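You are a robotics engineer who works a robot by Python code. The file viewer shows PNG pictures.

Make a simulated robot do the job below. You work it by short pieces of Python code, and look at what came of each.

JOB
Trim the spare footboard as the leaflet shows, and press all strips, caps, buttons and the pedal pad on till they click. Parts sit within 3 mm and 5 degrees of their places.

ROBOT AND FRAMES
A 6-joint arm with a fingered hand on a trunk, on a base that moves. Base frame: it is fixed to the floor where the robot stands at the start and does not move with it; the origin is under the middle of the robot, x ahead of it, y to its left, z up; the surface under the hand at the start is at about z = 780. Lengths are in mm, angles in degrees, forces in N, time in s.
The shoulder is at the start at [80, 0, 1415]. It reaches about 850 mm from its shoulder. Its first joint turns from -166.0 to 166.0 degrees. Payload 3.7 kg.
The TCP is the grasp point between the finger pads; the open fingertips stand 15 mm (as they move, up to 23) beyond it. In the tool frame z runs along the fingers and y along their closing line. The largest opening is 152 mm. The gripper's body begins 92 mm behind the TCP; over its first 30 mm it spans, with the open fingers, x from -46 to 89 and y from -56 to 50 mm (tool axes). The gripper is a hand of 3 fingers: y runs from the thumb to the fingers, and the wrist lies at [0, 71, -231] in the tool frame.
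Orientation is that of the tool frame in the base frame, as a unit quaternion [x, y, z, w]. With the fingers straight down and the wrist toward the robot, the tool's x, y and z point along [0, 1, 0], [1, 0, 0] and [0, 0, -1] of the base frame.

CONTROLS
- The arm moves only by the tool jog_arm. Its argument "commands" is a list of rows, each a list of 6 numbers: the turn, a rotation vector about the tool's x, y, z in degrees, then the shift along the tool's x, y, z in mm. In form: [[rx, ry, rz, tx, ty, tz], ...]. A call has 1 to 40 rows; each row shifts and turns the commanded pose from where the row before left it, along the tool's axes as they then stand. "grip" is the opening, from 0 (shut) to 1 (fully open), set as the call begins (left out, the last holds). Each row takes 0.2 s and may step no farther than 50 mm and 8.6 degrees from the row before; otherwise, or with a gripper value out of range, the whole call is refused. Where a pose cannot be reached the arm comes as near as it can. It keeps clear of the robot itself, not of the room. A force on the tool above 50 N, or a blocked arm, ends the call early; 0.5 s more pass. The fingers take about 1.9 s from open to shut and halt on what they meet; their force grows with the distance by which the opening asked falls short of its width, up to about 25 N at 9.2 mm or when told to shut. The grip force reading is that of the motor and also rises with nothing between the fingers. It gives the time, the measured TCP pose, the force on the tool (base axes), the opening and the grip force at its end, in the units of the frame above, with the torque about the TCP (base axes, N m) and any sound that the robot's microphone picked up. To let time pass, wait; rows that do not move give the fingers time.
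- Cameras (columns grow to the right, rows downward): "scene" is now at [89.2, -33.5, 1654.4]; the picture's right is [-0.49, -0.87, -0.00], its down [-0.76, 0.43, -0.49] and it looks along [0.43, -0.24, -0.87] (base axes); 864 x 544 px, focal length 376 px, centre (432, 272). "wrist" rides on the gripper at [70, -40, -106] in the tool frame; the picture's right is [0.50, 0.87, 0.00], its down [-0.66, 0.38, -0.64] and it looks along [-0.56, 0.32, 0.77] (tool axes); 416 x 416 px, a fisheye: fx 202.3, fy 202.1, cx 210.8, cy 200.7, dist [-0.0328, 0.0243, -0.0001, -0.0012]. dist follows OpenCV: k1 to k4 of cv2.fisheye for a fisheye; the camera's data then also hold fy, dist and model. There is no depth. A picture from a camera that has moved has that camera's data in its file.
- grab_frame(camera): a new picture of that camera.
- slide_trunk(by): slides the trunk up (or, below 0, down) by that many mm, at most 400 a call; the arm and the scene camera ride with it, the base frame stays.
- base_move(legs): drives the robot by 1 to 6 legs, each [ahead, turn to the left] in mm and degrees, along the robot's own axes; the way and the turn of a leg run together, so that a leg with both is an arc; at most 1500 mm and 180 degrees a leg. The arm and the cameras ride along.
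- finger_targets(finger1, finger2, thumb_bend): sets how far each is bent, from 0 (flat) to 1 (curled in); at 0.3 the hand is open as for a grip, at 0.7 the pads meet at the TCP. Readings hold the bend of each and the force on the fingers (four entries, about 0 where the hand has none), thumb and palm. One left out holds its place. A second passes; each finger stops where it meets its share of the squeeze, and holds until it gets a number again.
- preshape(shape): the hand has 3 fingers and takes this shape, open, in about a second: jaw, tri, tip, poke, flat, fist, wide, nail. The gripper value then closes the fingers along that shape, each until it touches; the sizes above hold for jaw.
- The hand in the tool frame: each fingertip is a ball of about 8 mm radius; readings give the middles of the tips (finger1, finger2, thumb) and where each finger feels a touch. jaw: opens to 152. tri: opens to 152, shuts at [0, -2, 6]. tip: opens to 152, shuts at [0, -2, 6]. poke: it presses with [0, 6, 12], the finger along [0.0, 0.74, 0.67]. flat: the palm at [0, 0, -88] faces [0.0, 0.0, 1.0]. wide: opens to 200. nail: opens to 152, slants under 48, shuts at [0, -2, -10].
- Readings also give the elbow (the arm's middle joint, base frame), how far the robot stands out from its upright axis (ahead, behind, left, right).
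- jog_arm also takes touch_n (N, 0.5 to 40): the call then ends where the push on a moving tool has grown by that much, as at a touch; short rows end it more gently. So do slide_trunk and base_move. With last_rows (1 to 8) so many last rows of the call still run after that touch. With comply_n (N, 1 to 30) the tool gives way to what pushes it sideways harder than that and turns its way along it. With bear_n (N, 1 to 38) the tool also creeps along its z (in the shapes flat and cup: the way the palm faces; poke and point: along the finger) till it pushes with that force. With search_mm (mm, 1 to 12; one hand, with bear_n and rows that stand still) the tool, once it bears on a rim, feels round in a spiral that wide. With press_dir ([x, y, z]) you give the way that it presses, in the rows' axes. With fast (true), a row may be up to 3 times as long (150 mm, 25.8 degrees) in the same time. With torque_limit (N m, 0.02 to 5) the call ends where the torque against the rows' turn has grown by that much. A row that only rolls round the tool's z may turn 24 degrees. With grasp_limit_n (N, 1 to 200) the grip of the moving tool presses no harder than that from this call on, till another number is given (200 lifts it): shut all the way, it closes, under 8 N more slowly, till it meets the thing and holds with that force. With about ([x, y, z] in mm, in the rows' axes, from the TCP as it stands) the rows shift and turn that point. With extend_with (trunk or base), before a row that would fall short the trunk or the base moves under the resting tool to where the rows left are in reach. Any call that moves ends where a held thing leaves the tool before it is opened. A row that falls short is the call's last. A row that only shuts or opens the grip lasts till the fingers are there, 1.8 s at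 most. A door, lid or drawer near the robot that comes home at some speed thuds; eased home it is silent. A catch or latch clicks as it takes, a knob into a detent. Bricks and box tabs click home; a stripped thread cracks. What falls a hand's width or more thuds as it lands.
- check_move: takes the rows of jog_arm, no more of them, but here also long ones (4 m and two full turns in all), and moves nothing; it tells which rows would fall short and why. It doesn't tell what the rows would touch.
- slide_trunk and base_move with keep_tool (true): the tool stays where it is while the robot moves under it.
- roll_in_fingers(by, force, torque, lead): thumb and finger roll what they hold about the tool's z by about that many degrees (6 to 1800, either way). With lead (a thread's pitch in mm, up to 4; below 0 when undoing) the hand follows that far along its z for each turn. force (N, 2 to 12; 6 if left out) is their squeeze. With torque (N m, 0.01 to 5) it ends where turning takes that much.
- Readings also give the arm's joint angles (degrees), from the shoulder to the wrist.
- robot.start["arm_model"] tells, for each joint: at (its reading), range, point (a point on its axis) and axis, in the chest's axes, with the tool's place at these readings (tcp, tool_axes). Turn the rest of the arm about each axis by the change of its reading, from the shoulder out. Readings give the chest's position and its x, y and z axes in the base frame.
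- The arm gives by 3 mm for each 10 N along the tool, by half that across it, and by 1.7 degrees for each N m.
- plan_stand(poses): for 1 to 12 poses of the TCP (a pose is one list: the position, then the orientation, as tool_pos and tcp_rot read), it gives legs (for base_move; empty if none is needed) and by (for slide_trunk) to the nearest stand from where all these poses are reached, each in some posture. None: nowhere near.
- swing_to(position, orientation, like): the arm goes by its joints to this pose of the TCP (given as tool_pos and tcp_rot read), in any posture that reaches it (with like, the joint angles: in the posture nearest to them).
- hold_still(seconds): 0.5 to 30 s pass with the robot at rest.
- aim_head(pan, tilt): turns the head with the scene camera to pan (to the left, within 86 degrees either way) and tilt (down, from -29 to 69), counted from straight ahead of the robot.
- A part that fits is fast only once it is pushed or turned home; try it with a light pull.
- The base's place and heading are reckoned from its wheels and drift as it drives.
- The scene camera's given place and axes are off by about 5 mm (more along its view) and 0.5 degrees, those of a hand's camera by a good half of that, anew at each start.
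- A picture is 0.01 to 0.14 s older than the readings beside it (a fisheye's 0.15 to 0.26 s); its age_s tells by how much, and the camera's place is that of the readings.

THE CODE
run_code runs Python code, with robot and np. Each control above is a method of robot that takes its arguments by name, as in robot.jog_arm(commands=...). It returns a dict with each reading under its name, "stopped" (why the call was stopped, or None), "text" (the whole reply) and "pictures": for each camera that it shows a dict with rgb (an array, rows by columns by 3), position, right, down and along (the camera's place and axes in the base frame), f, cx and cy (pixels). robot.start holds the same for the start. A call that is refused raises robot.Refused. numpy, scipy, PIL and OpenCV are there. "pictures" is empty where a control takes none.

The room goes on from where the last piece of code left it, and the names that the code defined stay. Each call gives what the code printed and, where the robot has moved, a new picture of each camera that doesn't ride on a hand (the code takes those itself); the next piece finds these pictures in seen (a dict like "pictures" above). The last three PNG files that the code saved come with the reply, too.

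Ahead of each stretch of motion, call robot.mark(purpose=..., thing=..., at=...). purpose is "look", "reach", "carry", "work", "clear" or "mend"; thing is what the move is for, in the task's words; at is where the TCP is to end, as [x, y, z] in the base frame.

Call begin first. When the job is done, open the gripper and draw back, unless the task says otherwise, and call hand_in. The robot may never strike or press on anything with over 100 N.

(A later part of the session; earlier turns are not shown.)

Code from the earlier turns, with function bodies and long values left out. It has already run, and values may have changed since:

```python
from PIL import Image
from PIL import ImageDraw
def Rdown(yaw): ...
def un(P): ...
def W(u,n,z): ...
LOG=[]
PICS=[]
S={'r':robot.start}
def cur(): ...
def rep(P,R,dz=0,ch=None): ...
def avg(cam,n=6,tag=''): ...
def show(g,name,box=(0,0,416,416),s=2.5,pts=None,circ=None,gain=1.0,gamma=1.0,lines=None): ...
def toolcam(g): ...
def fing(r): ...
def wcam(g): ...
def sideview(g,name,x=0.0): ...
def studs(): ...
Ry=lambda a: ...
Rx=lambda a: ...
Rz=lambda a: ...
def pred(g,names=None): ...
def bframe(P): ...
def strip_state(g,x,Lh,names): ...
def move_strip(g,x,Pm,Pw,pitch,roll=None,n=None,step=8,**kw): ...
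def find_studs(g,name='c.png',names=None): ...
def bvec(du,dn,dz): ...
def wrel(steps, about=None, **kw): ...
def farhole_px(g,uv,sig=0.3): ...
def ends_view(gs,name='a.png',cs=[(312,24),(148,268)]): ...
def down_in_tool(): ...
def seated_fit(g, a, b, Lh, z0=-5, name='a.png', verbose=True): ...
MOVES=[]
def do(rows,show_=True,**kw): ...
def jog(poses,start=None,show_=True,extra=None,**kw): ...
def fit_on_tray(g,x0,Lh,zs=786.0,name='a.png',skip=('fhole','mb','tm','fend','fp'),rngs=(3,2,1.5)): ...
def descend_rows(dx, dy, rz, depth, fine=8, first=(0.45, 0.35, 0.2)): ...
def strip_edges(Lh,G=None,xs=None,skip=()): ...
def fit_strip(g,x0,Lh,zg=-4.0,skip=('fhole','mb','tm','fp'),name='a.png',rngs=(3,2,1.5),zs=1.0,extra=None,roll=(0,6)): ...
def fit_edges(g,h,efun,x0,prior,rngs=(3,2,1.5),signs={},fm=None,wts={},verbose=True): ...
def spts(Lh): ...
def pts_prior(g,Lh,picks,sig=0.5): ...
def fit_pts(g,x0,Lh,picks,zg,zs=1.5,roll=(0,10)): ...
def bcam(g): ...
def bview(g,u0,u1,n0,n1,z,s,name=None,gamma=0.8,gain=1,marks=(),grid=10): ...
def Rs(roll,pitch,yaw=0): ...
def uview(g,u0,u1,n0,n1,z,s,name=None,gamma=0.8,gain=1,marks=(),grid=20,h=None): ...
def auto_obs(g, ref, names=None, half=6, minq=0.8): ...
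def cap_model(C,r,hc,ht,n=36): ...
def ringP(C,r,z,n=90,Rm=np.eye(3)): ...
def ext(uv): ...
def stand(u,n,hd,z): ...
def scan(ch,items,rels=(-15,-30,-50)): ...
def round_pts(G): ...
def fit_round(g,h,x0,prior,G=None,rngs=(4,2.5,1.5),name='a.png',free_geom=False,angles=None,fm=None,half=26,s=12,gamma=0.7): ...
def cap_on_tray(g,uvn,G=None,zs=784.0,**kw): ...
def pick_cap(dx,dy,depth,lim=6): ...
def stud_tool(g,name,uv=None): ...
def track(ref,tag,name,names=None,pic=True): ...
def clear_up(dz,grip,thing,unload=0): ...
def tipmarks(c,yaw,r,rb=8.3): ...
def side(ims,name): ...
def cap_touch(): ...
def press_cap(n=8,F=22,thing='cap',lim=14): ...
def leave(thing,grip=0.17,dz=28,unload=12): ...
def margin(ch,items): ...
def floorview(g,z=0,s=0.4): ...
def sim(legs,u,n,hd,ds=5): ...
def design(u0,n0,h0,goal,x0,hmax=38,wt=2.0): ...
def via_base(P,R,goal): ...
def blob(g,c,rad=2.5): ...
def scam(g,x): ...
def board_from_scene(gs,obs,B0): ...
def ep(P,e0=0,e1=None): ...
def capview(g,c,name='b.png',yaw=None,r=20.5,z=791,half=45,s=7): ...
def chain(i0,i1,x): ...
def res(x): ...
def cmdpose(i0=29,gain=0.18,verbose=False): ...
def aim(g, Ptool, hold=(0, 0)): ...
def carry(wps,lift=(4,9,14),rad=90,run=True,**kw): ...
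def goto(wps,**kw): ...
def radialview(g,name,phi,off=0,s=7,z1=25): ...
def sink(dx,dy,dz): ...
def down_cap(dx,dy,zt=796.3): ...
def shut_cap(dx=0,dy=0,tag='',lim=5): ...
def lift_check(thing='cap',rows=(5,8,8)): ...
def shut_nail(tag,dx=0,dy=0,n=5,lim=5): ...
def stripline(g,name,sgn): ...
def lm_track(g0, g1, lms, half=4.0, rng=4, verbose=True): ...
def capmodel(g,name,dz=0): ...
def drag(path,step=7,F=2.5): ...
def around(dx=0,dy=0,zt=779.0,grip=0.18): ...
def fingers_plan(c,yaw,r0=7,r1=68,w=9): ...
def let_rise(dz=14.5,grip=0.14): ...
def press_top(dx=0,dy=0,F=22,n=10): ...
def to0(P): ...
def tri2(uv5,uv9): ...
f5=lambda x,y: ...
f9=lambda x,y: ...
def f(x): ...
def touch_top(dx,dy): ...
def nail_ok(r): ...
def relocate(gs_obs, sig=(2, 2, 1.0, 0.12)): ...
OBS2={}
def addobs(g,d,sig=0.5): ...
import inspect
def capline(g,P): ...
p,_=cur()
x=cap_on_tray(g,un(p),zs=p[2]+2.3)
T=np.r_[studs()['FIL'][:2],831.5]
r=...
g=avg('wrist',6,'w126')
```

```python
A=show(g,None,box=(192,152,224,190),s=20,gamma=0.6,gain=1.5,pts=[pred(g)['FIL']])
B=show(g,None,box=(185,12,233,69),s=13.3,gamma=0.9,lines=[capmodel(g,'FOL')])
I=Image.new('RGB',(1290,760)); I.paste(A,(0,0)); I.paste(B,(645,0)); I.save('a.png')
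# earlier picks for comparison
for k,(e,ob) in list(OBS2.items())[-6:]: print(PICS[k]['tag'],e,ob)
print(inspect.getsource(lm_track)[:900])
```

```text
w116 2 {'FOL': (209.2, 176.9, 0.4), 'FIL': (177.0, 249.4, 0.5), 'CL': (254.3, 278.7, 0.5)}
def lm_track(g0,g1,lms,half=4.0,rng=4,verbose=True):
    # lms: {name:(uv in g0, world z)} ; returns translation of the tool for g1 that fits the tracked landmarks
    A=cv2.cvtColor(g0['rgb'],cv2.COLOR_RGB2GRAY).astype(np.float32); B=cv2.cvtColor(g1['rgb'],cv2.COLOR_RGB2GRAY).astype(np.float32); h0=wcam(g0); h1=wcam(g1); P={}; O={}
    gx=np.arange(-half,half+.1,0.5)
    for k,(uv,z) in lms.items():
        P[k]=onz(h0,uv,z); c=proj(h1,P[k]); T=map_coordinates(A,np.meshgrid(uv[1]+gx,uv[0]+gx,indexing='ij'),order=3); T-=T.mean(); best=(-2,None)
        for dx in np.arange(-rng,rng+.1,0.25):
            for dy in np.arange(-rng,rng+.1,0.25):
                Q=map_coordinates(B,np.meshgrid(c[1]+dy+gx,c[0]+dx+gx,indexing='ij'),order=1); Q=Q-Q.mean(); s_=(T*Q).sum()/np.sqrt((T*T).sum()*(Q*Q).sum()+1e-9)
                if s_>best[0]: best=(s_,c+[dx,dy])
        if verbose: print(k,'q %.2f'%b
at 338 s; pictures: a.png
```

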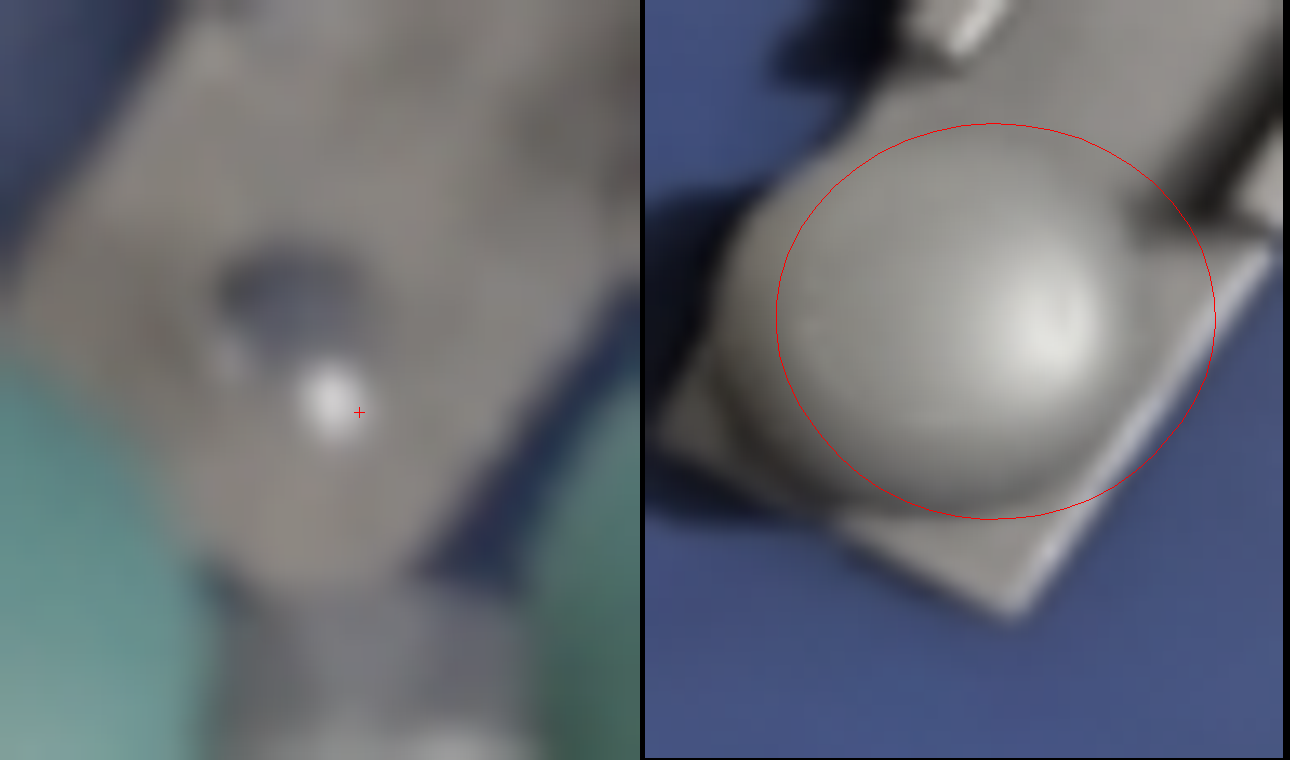

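```python
addobs(g,{'FIL':(206.5,171.7,0.4),'FOL':(206.0,35.6,0.6)})
s=stud_tool(g,'FIL',(206.5,171.7))
print(cap_touch())
x=fit_round(g,toolcam(g),[-0.3,0.3,-2.3,0,0,0],lambda x:np.r_[(x[2]+2.3)/0.5,x[3:6]/4],name='a.png')
d=aim(g,s,hold=(-0.3,0.3))
```

```text
board shift [2.06 1.01 0.25 0.  ]
res {'FIL': [-0.1, 0.1], 'FOL': [0.6, -0.1]} DP [-1.19 -0.15  0.22 -0.    0.01 -0.09]
stud in tool [-0.41 -3.09 19.04] direct [-0.31 -3.06 19.04]
[-0.8608396  -0.29511278]
round fit [-1.31 -0.06 -2.35  0.21 -0.95  0.12] n 6 median -0.07 mad 0.13
seen [-0.4 -3.1 19. ] from commanded [-0.4 -1.  18. ]
at 338 s; pictures: a.png
```

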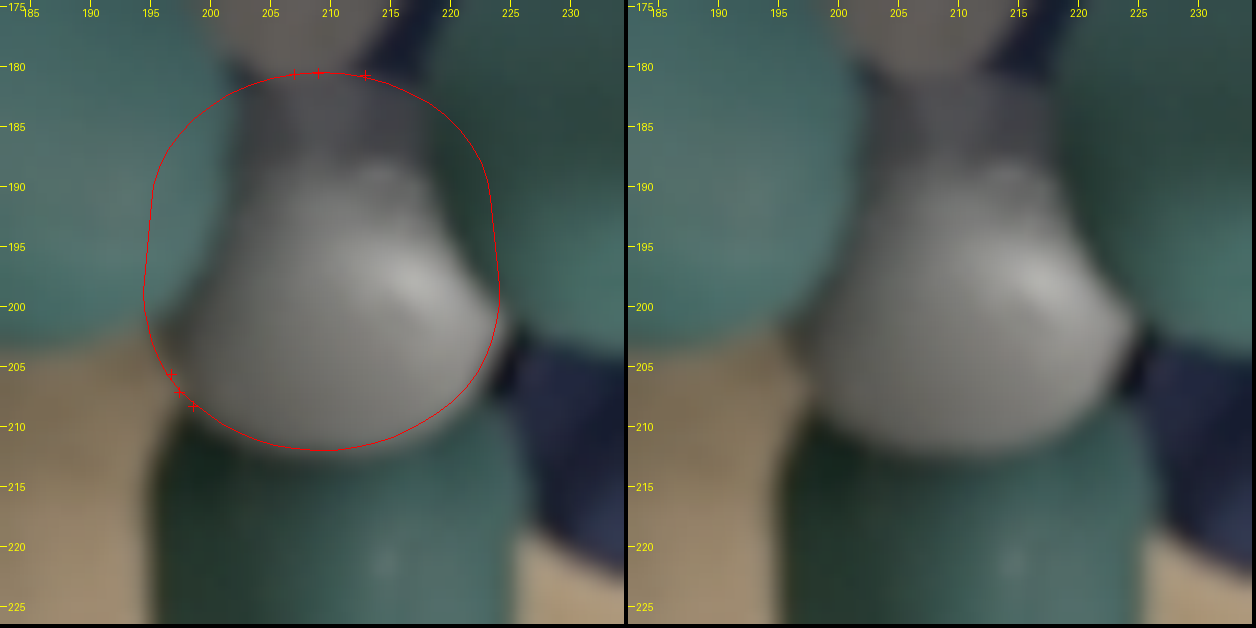

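```python
g0=g
d=aim(g,s,hold=(-1.1,0.0)); print(d)
pc,_=cmdpose()
robot.mark(purpose='carry',thing='cap',at=[858,304,811])
r=sink(d[0],d[1],pc[2]-818.2); fing(r)
g=avg('wrist',6,'w127')
lm_track(g0,g,{'a':((212.8,58.3),807.3),'b':((185.6,44.5),807.3),'c':((229.5,29.5),809),'d':((208.5,15.5),812)})
s=stud_tool(g,'FIL'); d=aim(g,s,hold=(-1.1,0.0)); print(d)
show(g,'a.png',s=2.3,gamma=0.7,lines=[capmodel(g,'FOL'),capmodel(g,'NOL')])
```

```text
seen [-0.4 -3.1 19. ] from commanded [-0.4 -1.  18. ]
[ 0.68354703 -0.98445451 17.9592399 ]
t 338.8 pos [856.4, 302.6, 817.9] un [611.6 671.5] yaw -20.62 z [-0.0022 -0.0039 -1.    ] F [0.6, -0.4, 0.3] T [-0.02, -0.02, 0.03] w 15.2 gf 4.7 stop None {'touch': [[8.1, 3.7, -11.9], [-8.1, 5.9, -11.4], [0.1, -8.8, -12.1]], "joints allow a turn about the tool's z of": [0.0, -30.0]}
   tips [[13.3, 6.7, -10.1], [-13.4, 7.7, -9.9], [-0.2, -15.5, -11.2]] ff [2.9, 3.7, 0.0, 0.0, 2.9, 0.0] bend [0.72, 0.72, 0.58]
a q 1.00 [ 0.75 -0.25]
b q 0.99 [0.5  0.25]
c q 0.98 [0.75 0.25]
d q 0.96 [0.75 0.25]
DP [ 0.36 -0.02  0.07 -0.    0.    0.  ] res [-0.1  0.4  0.2 -0.2 -0.1 -0.1 -0.  -0.1]
stud in tool [ 0.38 -1.46  3.84] 
seen [ 0.4 -1.5  3.8] from commanded [-0.9 -0.1  4.2]
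[ 0.2259475  -0.10282961  4.15849143]
at 339 s; pictures: scene, a.png
```

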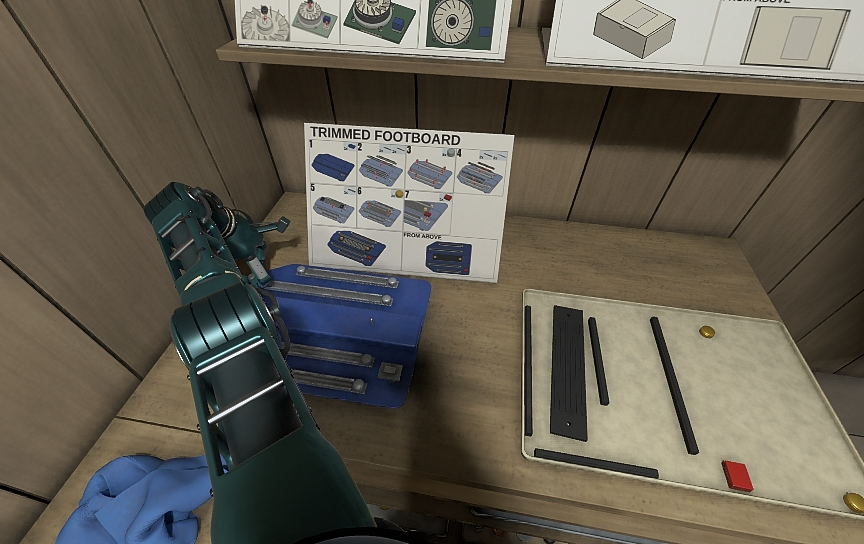

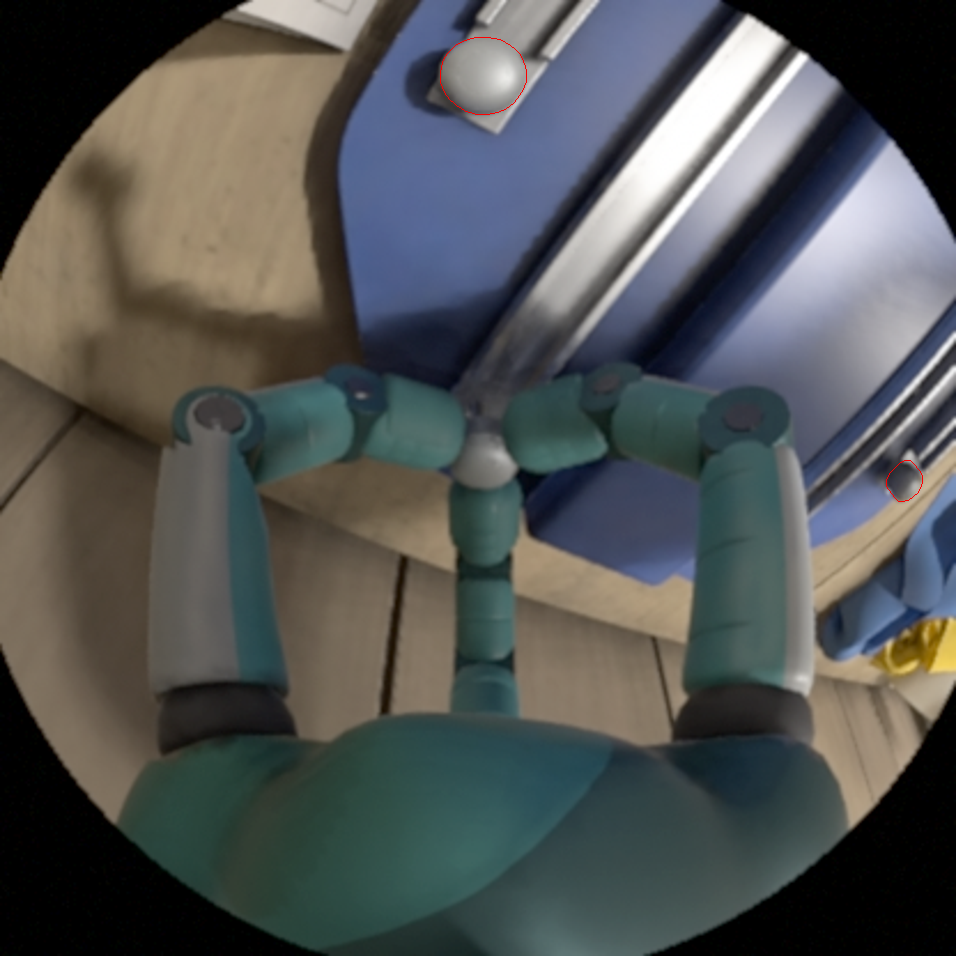

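```python
print([m['rows'] for m in MOVES if m['kw']=={'bear_n':4}][-1])
g1=g
r=do([[0,0,0,0.8,-0.8,2.0],[0,0,0,0,0,1.0]]+[[0]*6]*5,bear_n=4); fing(r)
g=avg('wrist',6,'w128')
lm_track(g0,g,{'a':((212.8,58.3),807.3),'b':((185.6,44.5),807.3),'c':((229.5,29.5),809),'d':((208.5,15.5),812)})
s=stud_tool(g,'FIL'); d=aim(g,s,hold=(-1.1,0.0)); print(d, cap_touch())
show(g,'b.png',box=(170,150,250,230),s=11,gamma=0.6,lines=[capmodel(g,'FIL',dz=6)])
```

```text
[[0.0, 0.0, 0.0, -0.25, 0.8, 0.0], [0.0, 0.0, 0.0, 0.0, 0.0, 0.0], [0.0, 0.0, 0.0, 0.0, 0.0, 0.0], [0.0, 0.0, 0.0, 0.0, 0.0, 0.0], [0.0, 0.0, 0.0, 0.0, 0.0, 0.0], [0.0, 0.0, 0.0, 0.0, 0.0, 0.0], [0.0, 0.0, 0.0, 0.0, 0.0, 0.0]]
t 340.7 pos [857.4, 301.7, 809.3] un [611.2 672.7] yaw -20.78 z [ 0.0011 -0.0016 -1.    ] F [0.3, 0.7, 2.9] T [-0.03, 0.02, 0.0] w 15.0 gf 5.0 stop None {'mean force': [-0.02, 0.12, 2.62], 'touch': [[9.6, 4.4, -9.1], [-7.9, 4.9, -11.1], [-0.1, -9.2, -12.6]], "joints allow a turn about the tool's z of": [0.0, -30.0]}
   tips [[13.1, 7.8, -11.1], [-13.4, 8.4, -11.5], [-0.2, -15.5, -11.2]] ff [5.5, 3.9, 0.1, 0.0, 3.5, 0.0] bend [0.73, 0.72, 0.59]
a q 0.99 [ 0.25 -0.25]
b q 0.98 [ 0.   -0.25]
c q 0.97 [0.75 0.  ]
d q 0.94 [0.75 0.  ]
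DP [ 0.11  0.07 -0.16  0.01  0.01  0.06] res [ 0.2  0.2  0.4  0.1 -0.2 -0.1 -0.2 -0.2]
stud in tool [-0.   -0.05 -4.57] 
seen [-0.  -0.  -4.6] from commanded [-1.4  0.7 -5.5]
[-0.32851481  0.69234286 -5.54921784] [0.73048178 0.46686226]
at 341 s; pictures: scene, b.png
```

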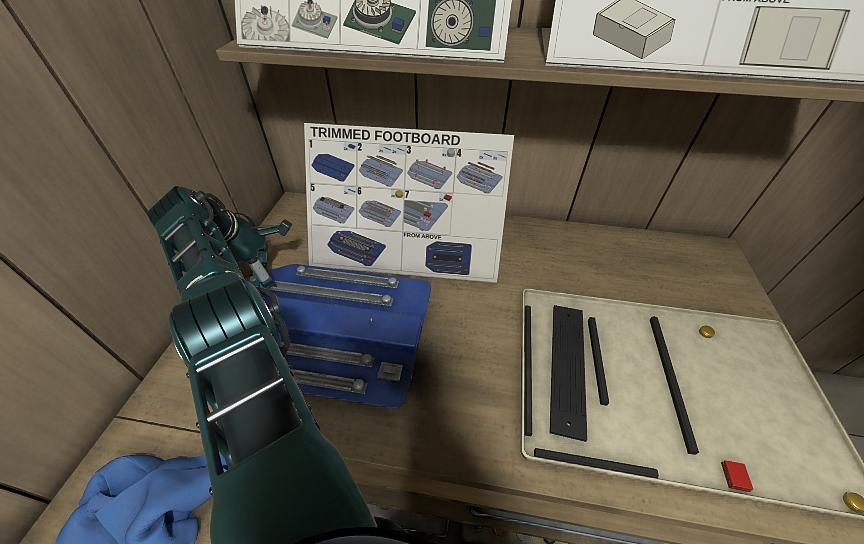

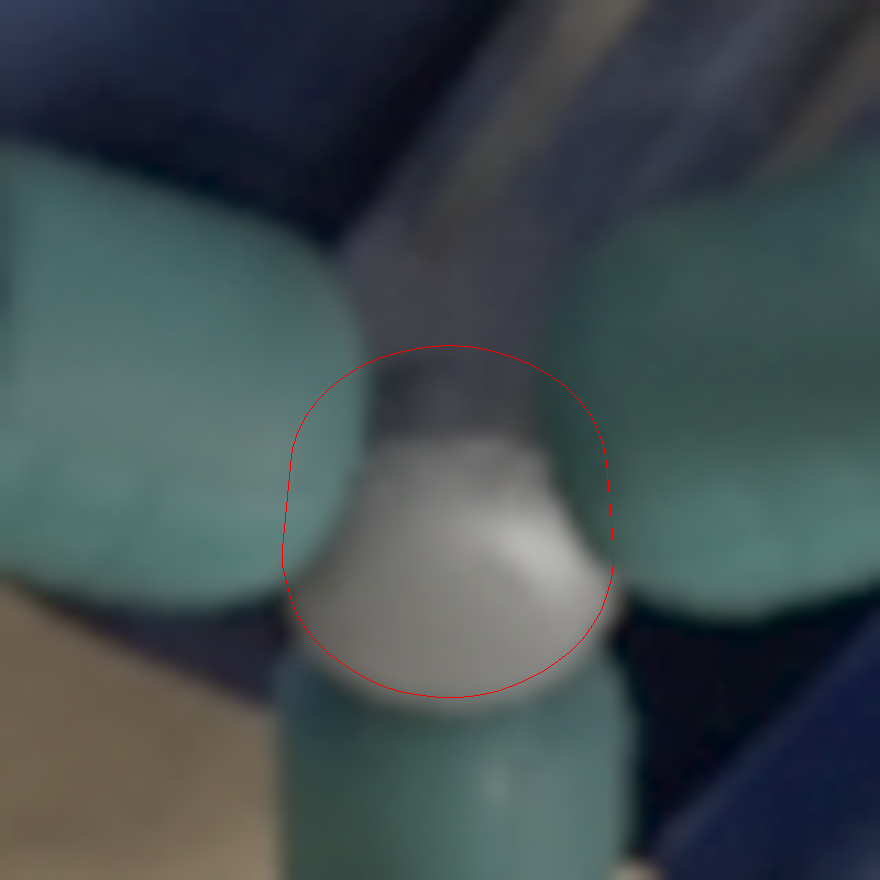

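```python
robot.mark(purpose='work',thing='cap',at=[857,302,816])
r=let_rise(dz=12.5)
g=avg('wrist',6,'w129')
lm_track(g0,g,{'a':((212.8,58.3),807.3),'b':((185.6,44.5),807.3),'c':((229.5,29.5),809),'d':((208.5,15.5),812)})
s=stud_tool(g,'FIL'); d=aim(g,s); print(d)
show(g,'b.png',box=(170,140,250,220),s=11,gamma=0.6,lines=[capmodel(g,'FIL',dz=1.5)])
```

```text
t 342.3 pos [856.8, 300.7, 819.4] un [610.  672.6] yaw -20.78 z [-0.0016 -0.0011 -1.    ] F [-0.4, 0.1, 0.2] T [0.03, 0.02, 0.0] w 20.9 gf 0.0 stop None {"joints allow a turn about the tool's z of": [0.0, -30.0]}
   tips [[16.5, 9.7, -10.5], [-16.9, 9.0, -10.3], [-0.2, -17.9, -10.3]] ff [0.0, 0.0, 0.0, 0.0, 0.1, 0.0] bend [0.71, 0.71, 0.57]
a q 0.99 [ 1.75 -1.  ]
b q 0.99 [ 0.75 -1.5 ]
c q 0.99 [ 2.75 -1.75]
d q 0.96 [ 2.25 -2.25]
DP [ 0.73  0.74 -2.85  0.03  0.01  0.06] res [ 0.1 -0.   0.4 -0.  -0.3  0.1 -0.3 -0. ]
stud in tool [-0.13 -0.17  3.32] 
seen [-0.1 -0.2  3.3] from commanded [-1.4  0.7  6.2]
[-1.43346506  0.65283795  6.22955356]
at 342 s; pictures: scene, b.png
```

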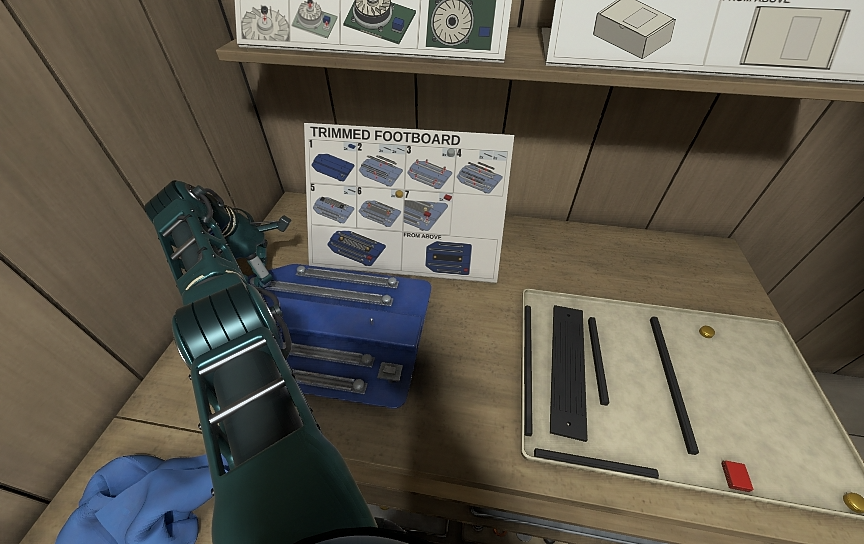

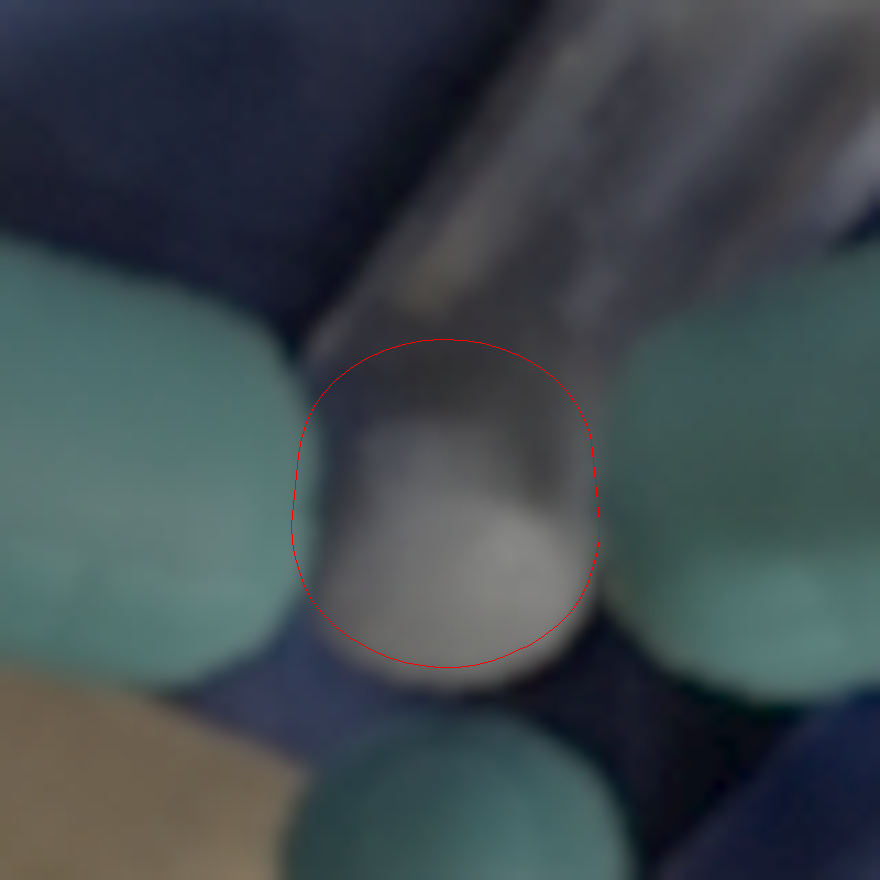

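```python
g=avg('wrist',6,'w130')
lm_track(g0,g,{'a':((212.8,58.3),807.3),'b':((185.6,44.5),807.3),'c':((229.5,29.5),809),'d':((208.5,15.5),812)})
s=stud_tool(g,'FIL'); d=aim(g,s); print(d)
r=do([[0,0,0,-0.6,0.3,-2.5]]+[[0]*6]*10,bear_n=22,grip=0,grasp_limit_n=12); fing(r)
```

```text
a q 0.99 [ 1.75 -1.  ]
b q 0.99 [ 0.75 -1.5 ]
c q 0.99 [ 2.75 -1.75]
d q 0.96 [ 2.25 -2.25]
DP [ 0.73  0.74 -2.85  0.03  0.01  0.06] res [ 0.1 -0.   0.4 -0.  -0.3  0.1 -0.3 -0. ]
stud in tool [-0.13 -0.17  3.32] 
seen [-0.1 -0.2  3.3] from commanded [-1.4  0.7  6.2]
[-1.43346506  0.65283795  6.22955356]
t 344.6 pos [857.5, 303.1, 815.3] un [612.5 672.3] yaw -20.52 z [ 0.0121  0.0035 -0.9999] F [-6.3, -0.2, 21.1] T [0.02, 0.06, 0.03] w 0.1 gf 12.0 stop None {'mean force': [-1.88, 0.03, 8.81], 'touch': [[3.1, 1.5, -5.9], [-2.7, 1.9, -5.6], None], "joints allow a turn about the tool's z of": [0.0, -30.0], 'heard': 'snap'}
   tips [[6.1, 4.1, -11.0], [-6.6, 4.5, -10.7], [-0.1, -6.2, -11.2]] ff [25.6, 28.6, 0.0, 0.1, 0.0, 0.0] bend [0.75, 0.76, 0.9]
at 345 s; pictures: scene
```

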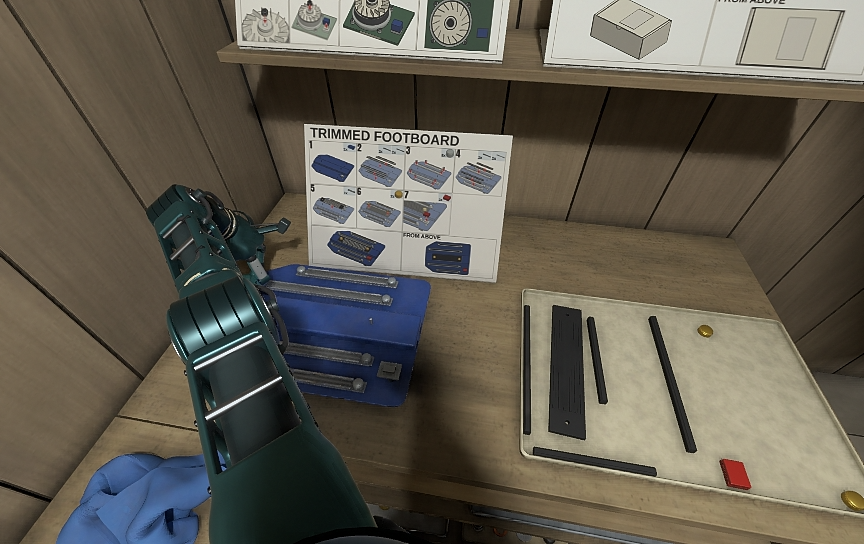

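```python
byt={x['tag']:x for x in PICS}
A=show(byt['w124'],None,box=(140,15,220,85),s=8,gamma=0.6)
B=show(byt['w124'],None,box=(235,185,315,255),s=8,gamma=0.6)
I=Image.new('RGB',(1285,560)); I.paste(A,(0,0)); I.paste(B,(645,0)); I.save('a.png')
print([(x['tag'],un(x['tp']).round().astype(int).tolist(),round(x['tp'][2])) for x in PICS if x['cam']=='wrist' and un(x['tp'])[0]<120])
```

```text
[('start', [-115, 589], 1056), ('standP', [-248, 614], 1058), ('aboveL1', [-155, 608], 1060), ('aboveL1b', [-156, 607], 860), ('aboveL1b', [-156, 608], 860), ('preL1', [-150, 593], 815), ('preL1', [-150, 593], 815), ('touchL1', [-145, 594], 782), ('closedL1', [-145, 594], 782), ('closedL1', [-145, 594], 782), ('liftL1', [-145, 593], 834), ('preL2', [-337, 603], 833), ('touchL2', [-328, 607], 800), ('closedL2', [-328, 606], 800), ('liftL2', [-327, 606], 839), ('liftL2b', [-327, 606], 839), ('preS1', [-281, 558], 823), ('closedS1', [-278, 554], 800), ('liftS1', [-278, 555], 841), ('preS2', [-387, 591], 835), ('liftS2', [-388, 589], 840), ('preC2', [-78, 494], 827), ('touchC2', [-84, 491], 801), ('closedC2', [-84, 491], 801), ('w47', [-84, 491], 801), ('w48', [-84, 492], 832), ('w56', [-78, 523], 828), ('w57', [-79, 524], 799), ('w58', [-79, 522], 800), ('w63', [-82, 746], 826), ('w64', [-84, 742], 800), ('w65', [-82, 741], 800), ('w66', [-80, 744], 800), ('w67', [-79, 750], 801), ('w68', [-77, 750], 800), ('w73', [-360, 726], 873), ('w74', [-368, 727], 823), ('w75', [-368, 730], 800), ('w76', [-367, 729], 800), ('w77', [-366, 730], 815), ('w78', [-369, 731], 798), ('w79', [-367, 731], 798), ('w80', [-367, 731], 818), ('w86', [-407, 742], 825), ('w87', [-403, 741], 799), ('w88', [-402, 743], 801), ('w100', [-299, 756], 820), ('w101', [-296, 755], 792), ('w102', [-333, 734], 792), ('w103',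 [-333, 736], 782), ('w110', [51, 659], 863), ('w111', [-7, 759], 823), ('w112', [-9, 759], 794), ('w113', [-92, 738], 794), ('w114', [-90, 738], 782), ('w120', [51, 762], 823), ('w121', [48, 759], 792), ('w122', [16, 739], 794), ('w123', [16, 739], 794), ('w124', [15, 740], 782), ('w125', [17, 739], 781)]
at 345 s; pictures: a.png
```

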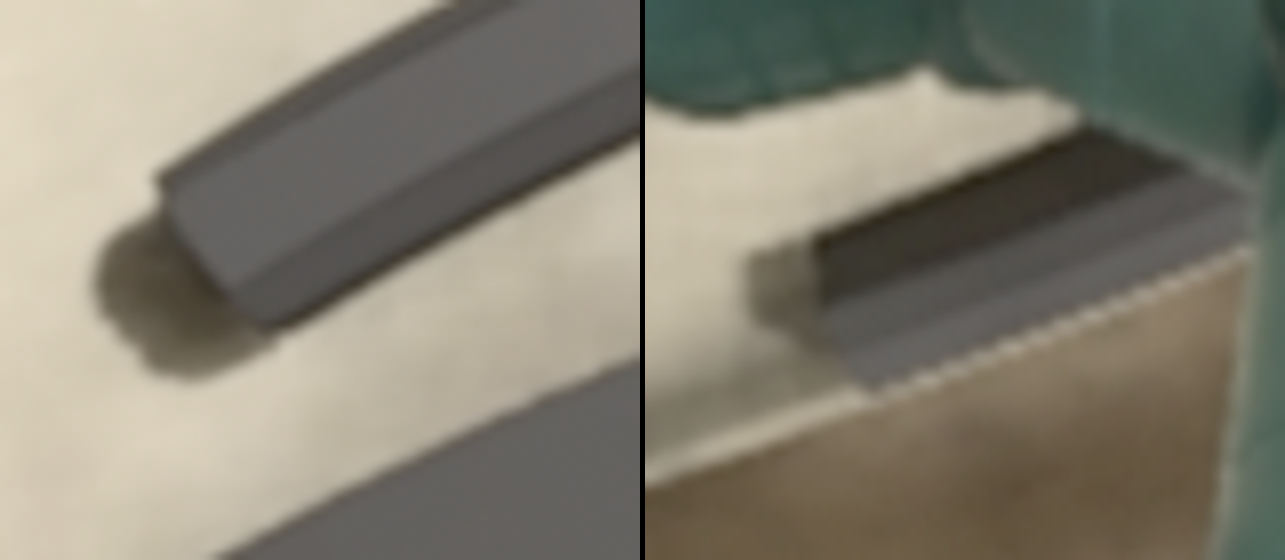

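```python
tags=['w56','w57','w110','w111','w113','w114','w120','preC2','w63']
I=Image.new('RGB',(1500,1500))
for i,t in enumerate(tags):
    im=show(byt[t],None,s=1.2,gamma=0.7); ImageDraw.Draw(im).text((5,5),t,fill=(255,255,0)); I.paste(im,(500*(i%3),500*(i//3)))
I.save('a.png')
```

```text
at 345 s; pictures: a.png
```

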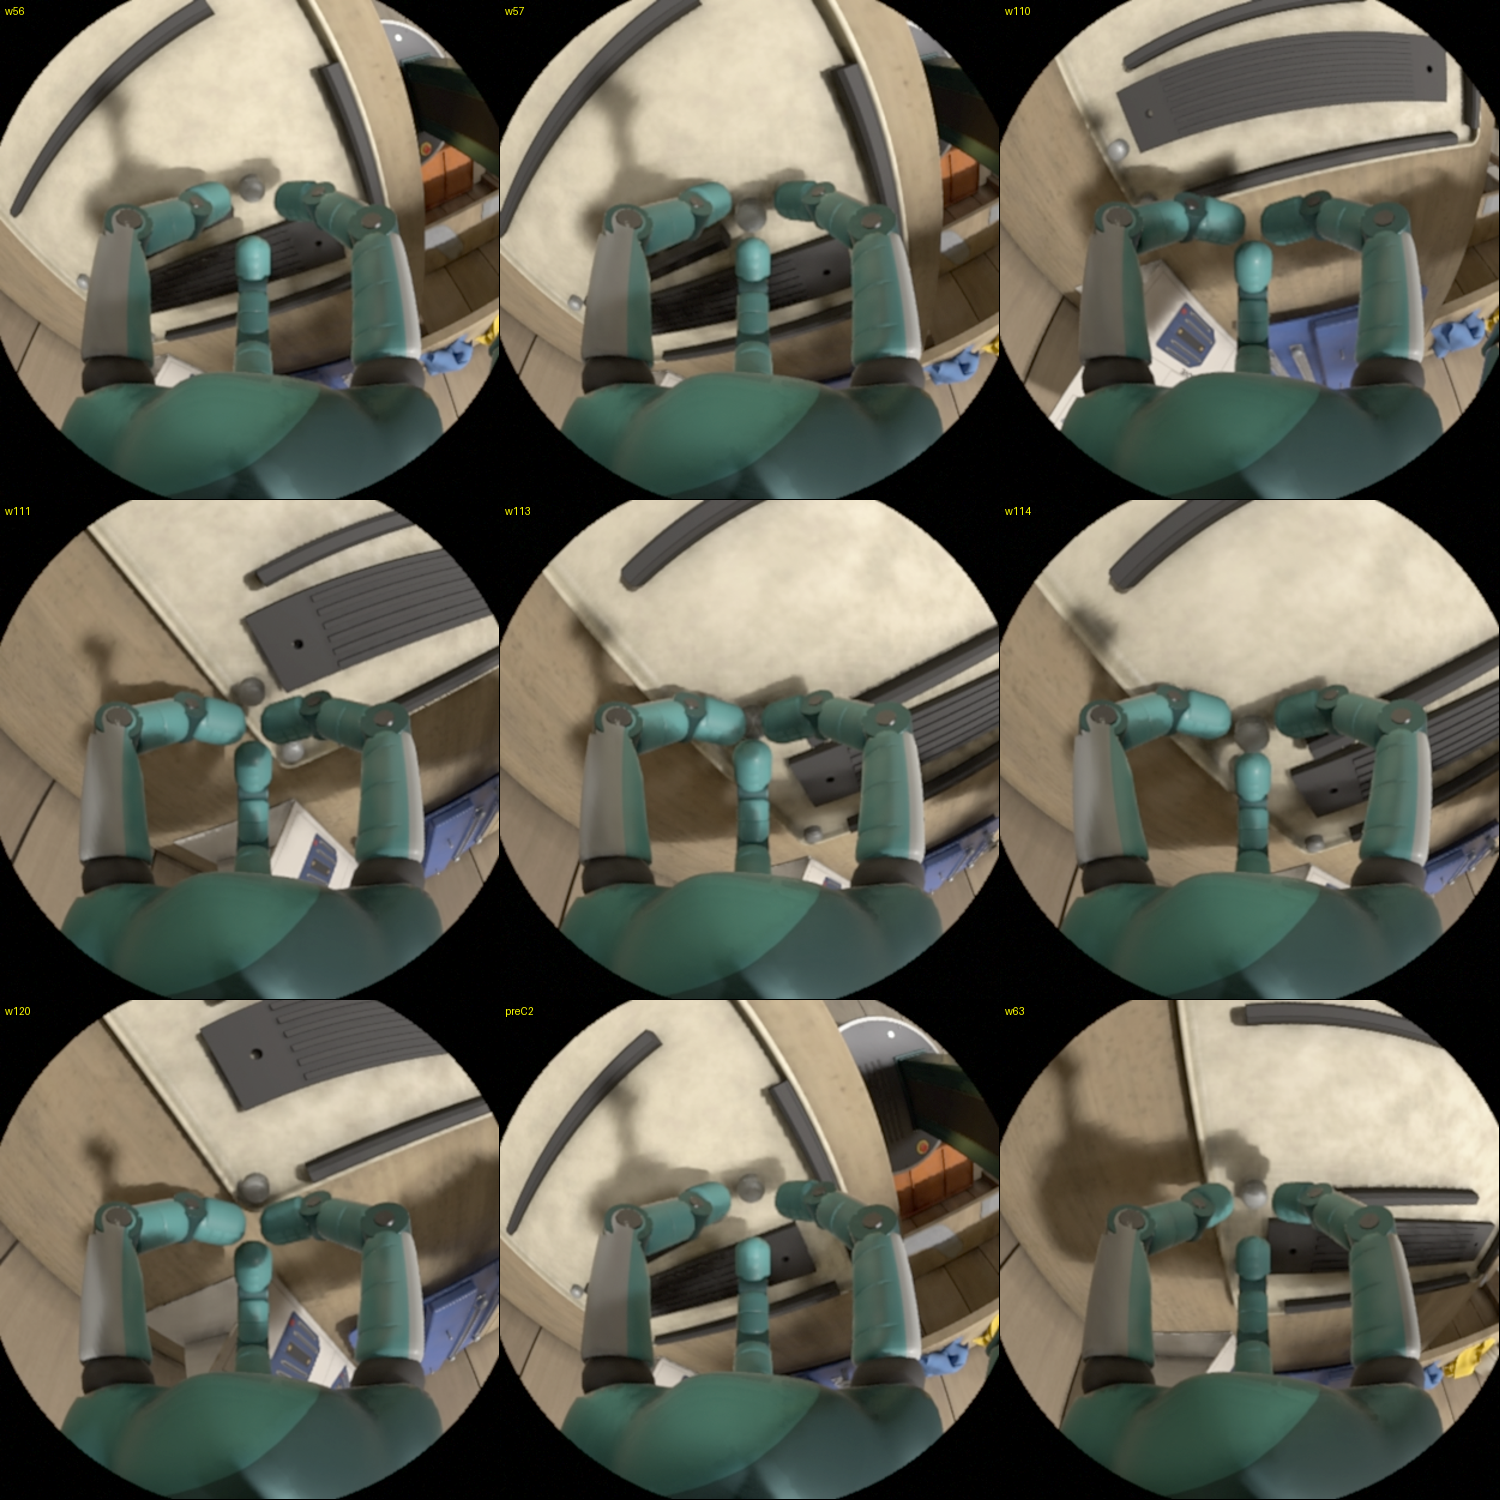

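```python
ims=[uview(byt['w124'],-110,-50,640,730,784,8,None,gamma=0.6,grid=10),uview(byt['w124'],30,90,640,730,784,8,None,gamma=0.6,grid=10),uview(byt['w120'],30,90,640,730,784,8,None,gamma=0.6,grid=10),uview(byt['w114'],-100,-40,600,690,784,8,None,gamma=0.6,grid=10),uview(byt['w114'],-215,-155,660,750,784,8,None,gamma=0.6,grid=10)]
print([i.size for i in ims])
Wd=sum(i.size[0] for i in ims); I=Image.new('RGB',(Wd,ims[0].size[1])); x=0
for i in ims: I.paste(i,(x,0)); x+=i.size[0]
I.save('a.png')
for t in ('w124','w120','w114'):
    h=wcam(byt[t]); print(t,un(h['position']).round(1),h['position'][2])
```

```text
[(480, 720), (480, 720), (480, 720), (480, 720), (480, 720)]
w124 [-51.9 700.9] 887.3734367978601
w120 [-16.7 723. ] 929.420846372658
w114 [-156.5  695.6] 888.2305289473144
at 345 s; pictures: none, as the robot has not moved
```

```python
I.resize((1600,480),Image.LANCZOS).save('a.png')
```

```text
at 345 s; pictures: a.png
```

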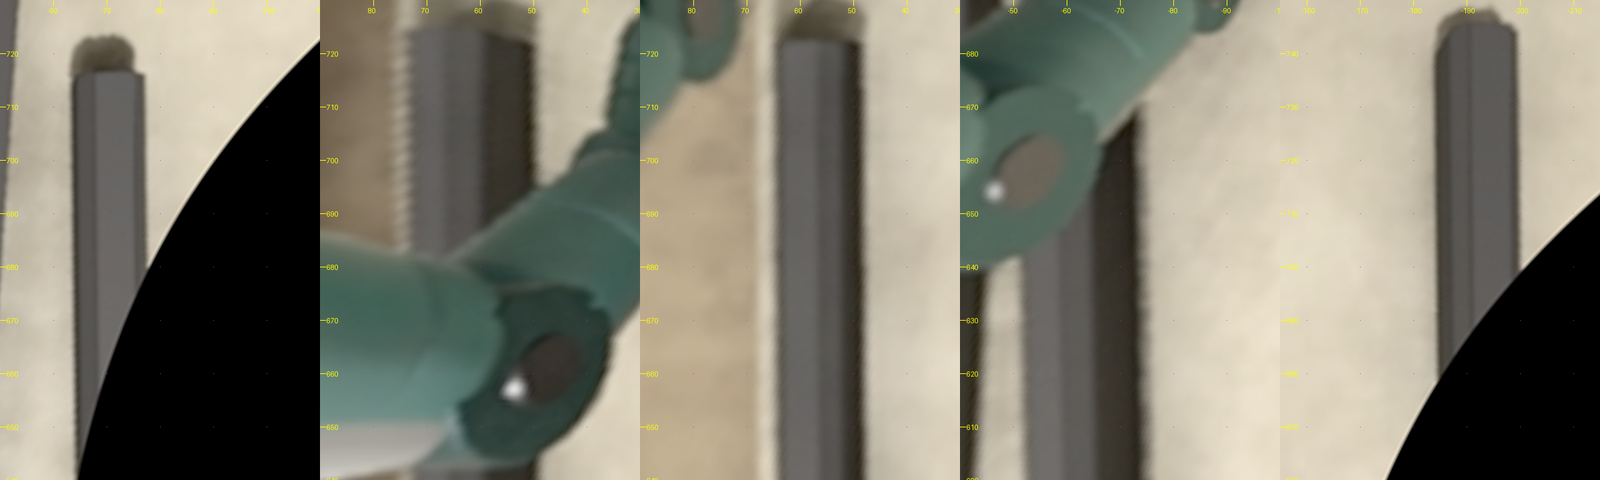

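```python
for l in LOG:
    if l.get('heard'): print(l['time'],un(l['tool_pos']).round(0),l['tool_pos'][2],l['wrist_force'],l['heard'])
print()
for m in MOVES:
    a=m['after']
    if a['time']<125 and un(a['tool_pos'])[0]>200 and a['tool_pos'][2]<835: print(a['time'],m['kw'],len(m['rows']),un(a['tool_pos']).round(0),a['tool_pos'][2],a['wrist_force'],a['gripper_width'],a['shape'],a['stopped'])
```

```text
139.5 [527. 497.] 820.7 [-0.8, 0.5, 22.4] snap
161.2 [606. 546.] 827.4 [-4.4, -2.9, 21.4] snap
183.7 [327. 729.] 820.7 [-1.3, 2.9, 22.6] snap
216.4 [332. 539.] 824.8 [-3.6, -2.4, 21.4] snap
250.5 [332. 674.] 817.2 [-6.6, -1.0, 22.0] snap
276.1 [331. 491.] 816.0 [-2.4, -0.8, 22.1] snap
321.8 [530. 721.] 816.4 [-4.7, -2.4, 21.2] snap
344.6 [613. 672.] 815.3 [-6.3, -0.2, 21.1] snap

70.4 {'about': [0, -12, 14], 'touch_n': 3} 11 [466. 535.] 822.4 [-0.2, -0.3, -0.7] 22.2 tip stopped in row 9: the force on the tool changed by as much as was asked; the commanded pose now lies on the row's line, as far along as the tool got
71.8 {'grip': 0.265} 1 [466. 535.] 822.3 [0.0, 0.1, -0.2] 40.2 tip None
88.7 {} 3 [423. 722.] 834.1 [-0.7, 1.2, -0.4] 21.9 tip None
90.9 {'touch_n': 3} 10 [421. 720.] 822.5 [0.8, 1.7, -0.3] 21.9 tip stopped in row 9: the force on the tool changed by as much as was asked; the commanded pose now lies on the row's line, as far along as the tool got
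92.3 {'grip': 0.265} 1 [421. 720.] 824.2 [0.7, 0.0, -0.4] 40.6 tip None
112.9 {'touch_n': 3} 11 [427. 487.] 831.1 [-1.9, -1.5, 0.1] 24.4 tip stopped in row 5: the force on the tool changed by as much as was asked; the commanded pose now lies on the row's line, as far along as the tool got
115.4 {'touch_n': 4} 10 [425. 488.] 823.3 [0.2, 0.3, -0.1] 24.1 tip stopped in row 10: the force on the tool changed by as much as was asked; the commanded pose now lies on the row's line, as far along as the tool got
116.8 {'grip': 0.26} 1 [425. 487.] 823.9 [0.0, -0.5, -0.1] 41.3 tip None
at 345 s; pictures: none, as the robot has not moved
```

```python
print({k:(un(v).round(1).tolist(),round(v[2],1)) for k,v in studs().items()})
print(S['r']['trunk travel left (down, up)'],S['r']['chest position'],S['r']['robot x, y, heading'], robot.start['arm_model'])
```

```text
{'FOL': ([531.9, 721.1], np.float64(813.9)), 'FOR': ([333.9, 723.3], np.float64(813.9)), 'FIL': ([611.5, 672.0], np.float64(813.9)), 'FIR': ([333.4, 675.2], np.float64(813.9)), 'CL': ([561.7, 604.5], np.float64(837.4)), 'CR': ([341.5, 607.1], np.float64(837.4)), 'NIL': ([609.9, 535.9], np.float64(813.9)), 'NIR': ([331.9, 539.1], np.float64(813.9)), 'NOL': ([529.2, 488.7], np.float64(813.9)), 'NOR': ([331.2, 491.0], np.float64(813.9))}
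[-488.0, 352.0] [158.3, 70.7, 1128.0] [162.0, 74.7, 17.2] {'at': [34.58, 75.92, 0.0, 4.37, -23.37, -113.1, -37.45], 'range': [[-164.0, 164.0], [-66.0, 124.0], [0.0, 0.0], [2.0, 147.0], [-164.0, 164.0], [-115.0, 55.0], [-172.0, 172.0]], 'point': [[79.9, 0.2, 98.3], [79.9, 0.2, 0.1], [161.7, -56.2, -24.8], [359.5, -192.5, -48.9], [422.6, -236.0, -97.6], [567.1, -335.6, -127.6], [522.1, -335.6, -181.2]], 'axis': [[0.0, -0.0001, -1.0], [-0.5675, -0.8234, 0.0001], [0.0, 0.0, 0.0], [-0.5675, -0.8234, 0.0001], [0.8116, -0.5594, -0.1685], [-0.4659, -0.7938, 0.391], [-0.6427, -0.0002, -0.7662]], 'slides': [False, False, False, False, False, False, False], 'tcp': [496.4, -335.6, -358.2], 'tool_axes': [[0.0, 1.0, -0.0003], [1.0, 0.0, 0.0002], [0.0002, -0.0003, -1.0]]}
at 345 s; pictures: none, as the robot has not moved
```

```python
items={'R2':(-190,615,(799,850),(-108,)),'r1':(-70,630,(799,850),(-112,)),'R1':(55,598,(799,850),(-113,)),'R1b':(36,598,(799,850),(-113,)),
'r2':(-45,445,(799,850),(-23,)),'r2b':(-62,465,(799,850),(-23,)),'NI':(471,537,(822,865),(-22,)),'FI':(472,673,(822,865),(-22,)),'NO':(430,490,(822,865),(-22,)),'FO':(433,722,(822,865),(-22,)),
'mat':(-16,608,(790,860),(-109,)),'matB':(451,605,(830,875),(-22,)),'CL':(562,604,(830,875),(-22,-50,0)),'CR':(341,607,(830,875),(-22,-50,-80)),
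'b1':(-286,724,(782,840),(-50,-80,-110,-140)),'b2':(-397,452,(782,840),(-50,-80,-110,-140,-170)),'pad':(-246,460,(790,850),(-113,-23)),'br':(281,511,(835,880),(-22,-112))}
for hd,z in [(39,1128),(39,1180),(39,1215),(39,1250),(39,1290),(25,1215),(10,1215),(0,1215),(-15,1180)]:
    print(hd,z,[(a,b) if len(items[a][3])==1 else (a,b,c) for a,b,c in margin(stand(135,125,hd,z),items)])
```

```text
39 1128 [('R2', 17), ('r1', 3), ('R1', -214), ('R1b', -186), ('r2', -200), ('r2b', -160), ('NI', -23), ('FI', 16), ('NO', -158), ('FO', 13), ('mat', -80), ('matB', 5), ('CL', 14, -22), ('CR', -21, -22), ('b1', -184, -50), ('b2', 15, -110), ('pad', 10, -113), ('br', -261, -22)]
39 1180 [('R2', 23), ('r1', 9), ('R1', -103), ('R1b', -73), ('r2', -54), ('r2b', -16), ('NI', 6), ('FI', 19), ('NO', -16), ('FO', 15), ('mat', 2), ('matB', 12), ('CL', 20, -22), ('CR', 5, -22), ('b1', -229, -50), ('b2', 8, -110), ('pad', 17, -113), ('br', -96, -22)]
39 1215 [('R2', 28), ('r1', 14), ('R1', -20), ('R1b', 1), ('r2', 3), ('r2b', 5), ('NI', 12), ('FI', 21), ('NO', 5), ('FO', 17), ('mat', 6), ('matB', 17), ('CL', 25, -22), ('CR', 7, -22), ('b1', -270, -50), ('b2', 0, -80), ('pad', 21, -113), ('br', 1, -22)]
39 1250 [('R2', 31), ('r1', 19), ('R1', 4), ('R1b', 5), ('r2', 10), ('r2b', 12), ('NI', 17), ('FI', 23), ('NO', 12), ('FO', 18), ('mat', 11), ('matB', 20), ('CL', 30, -22), ('CR', 12, -50), ('b1', -319, -50), ('b2', -47, -80), ('pad', 24, -113), ('br', 4, -22)]
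39 1290 [('R2', 21), ('r1', 24), ('R1', 9), ('R1b', 11), ('r2', 18), ('r2b', 19), ('NI', 24), ('FI', 25), ('NO', 19), ('FO', 21), ('mat', 17), ('matB', 23), ('CL', 33, -22), ('CR', 19, -50), ('b1', -386, -50), ('b2', -111, -80), ('pad', 27, -113), ('br', 6, -22)]
25 1215 [('R2', 25), ('r1', 11), ('R1', -60), ('R1b', -29), ('r2', 2), ('r2b', 4), ('NI', 11), ('FI', 23), ('NO', 5), ('FO', 18), ('mat', 4), ('matB', 17), ('CL', 25, -22), ('CR', 9, -22), ('b1', -205, -50), ('b2', 15, -110), ('pad', 20, -113), ('br', 1, -22)]
10 1215 [('R2', 22), ('r1', 9), ('R1', -99), ('R1b', -69), ('r2', 2), ('r2b', 3), ('NI', 12), ('FI', 25), ('NO', 5), ('FO', 21), ('mat', 2), ('matB', 17), ('CL', 26, -22), ('CR', 11, -22), ('b1', -144, -50), ('b2', 21, -50), ('pad', 17, -113), ('br', 0, -22)]
0 1215 [('R2', 20), ('r1', 7), ('R1', -122), ('R1b', -92), ('r2', 2), ('r2b', 3), ('NI', 12), ('FI', 26), ('NO', 5), ('FO', 22), ('mat', 1), ('matB', 18), ('CL', 27, -22), ('CR', 12, -22), ('b1', -110, -50), ('b2', 29, -50), ('pad', 16, -113), ('br', 0, -22)]
-15 1180 [('R2', 13), ('r1', 1), ('R1', -228), ('R1b', -200), ('r2', -85), ('r2b', -61), ('NI', 9), ('FI', 27), ('NO', 1), ('FO', 23), ('mat', -99), ('matB', 14), ('CL', 26, -22), ('CR', 8, -22), ('b1', -35, -50), ('b2', 27, -50), ('pad', 8, -113), ('br', -95, -22)]
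at 345 s; pictures: none, as the robot has not moved
```

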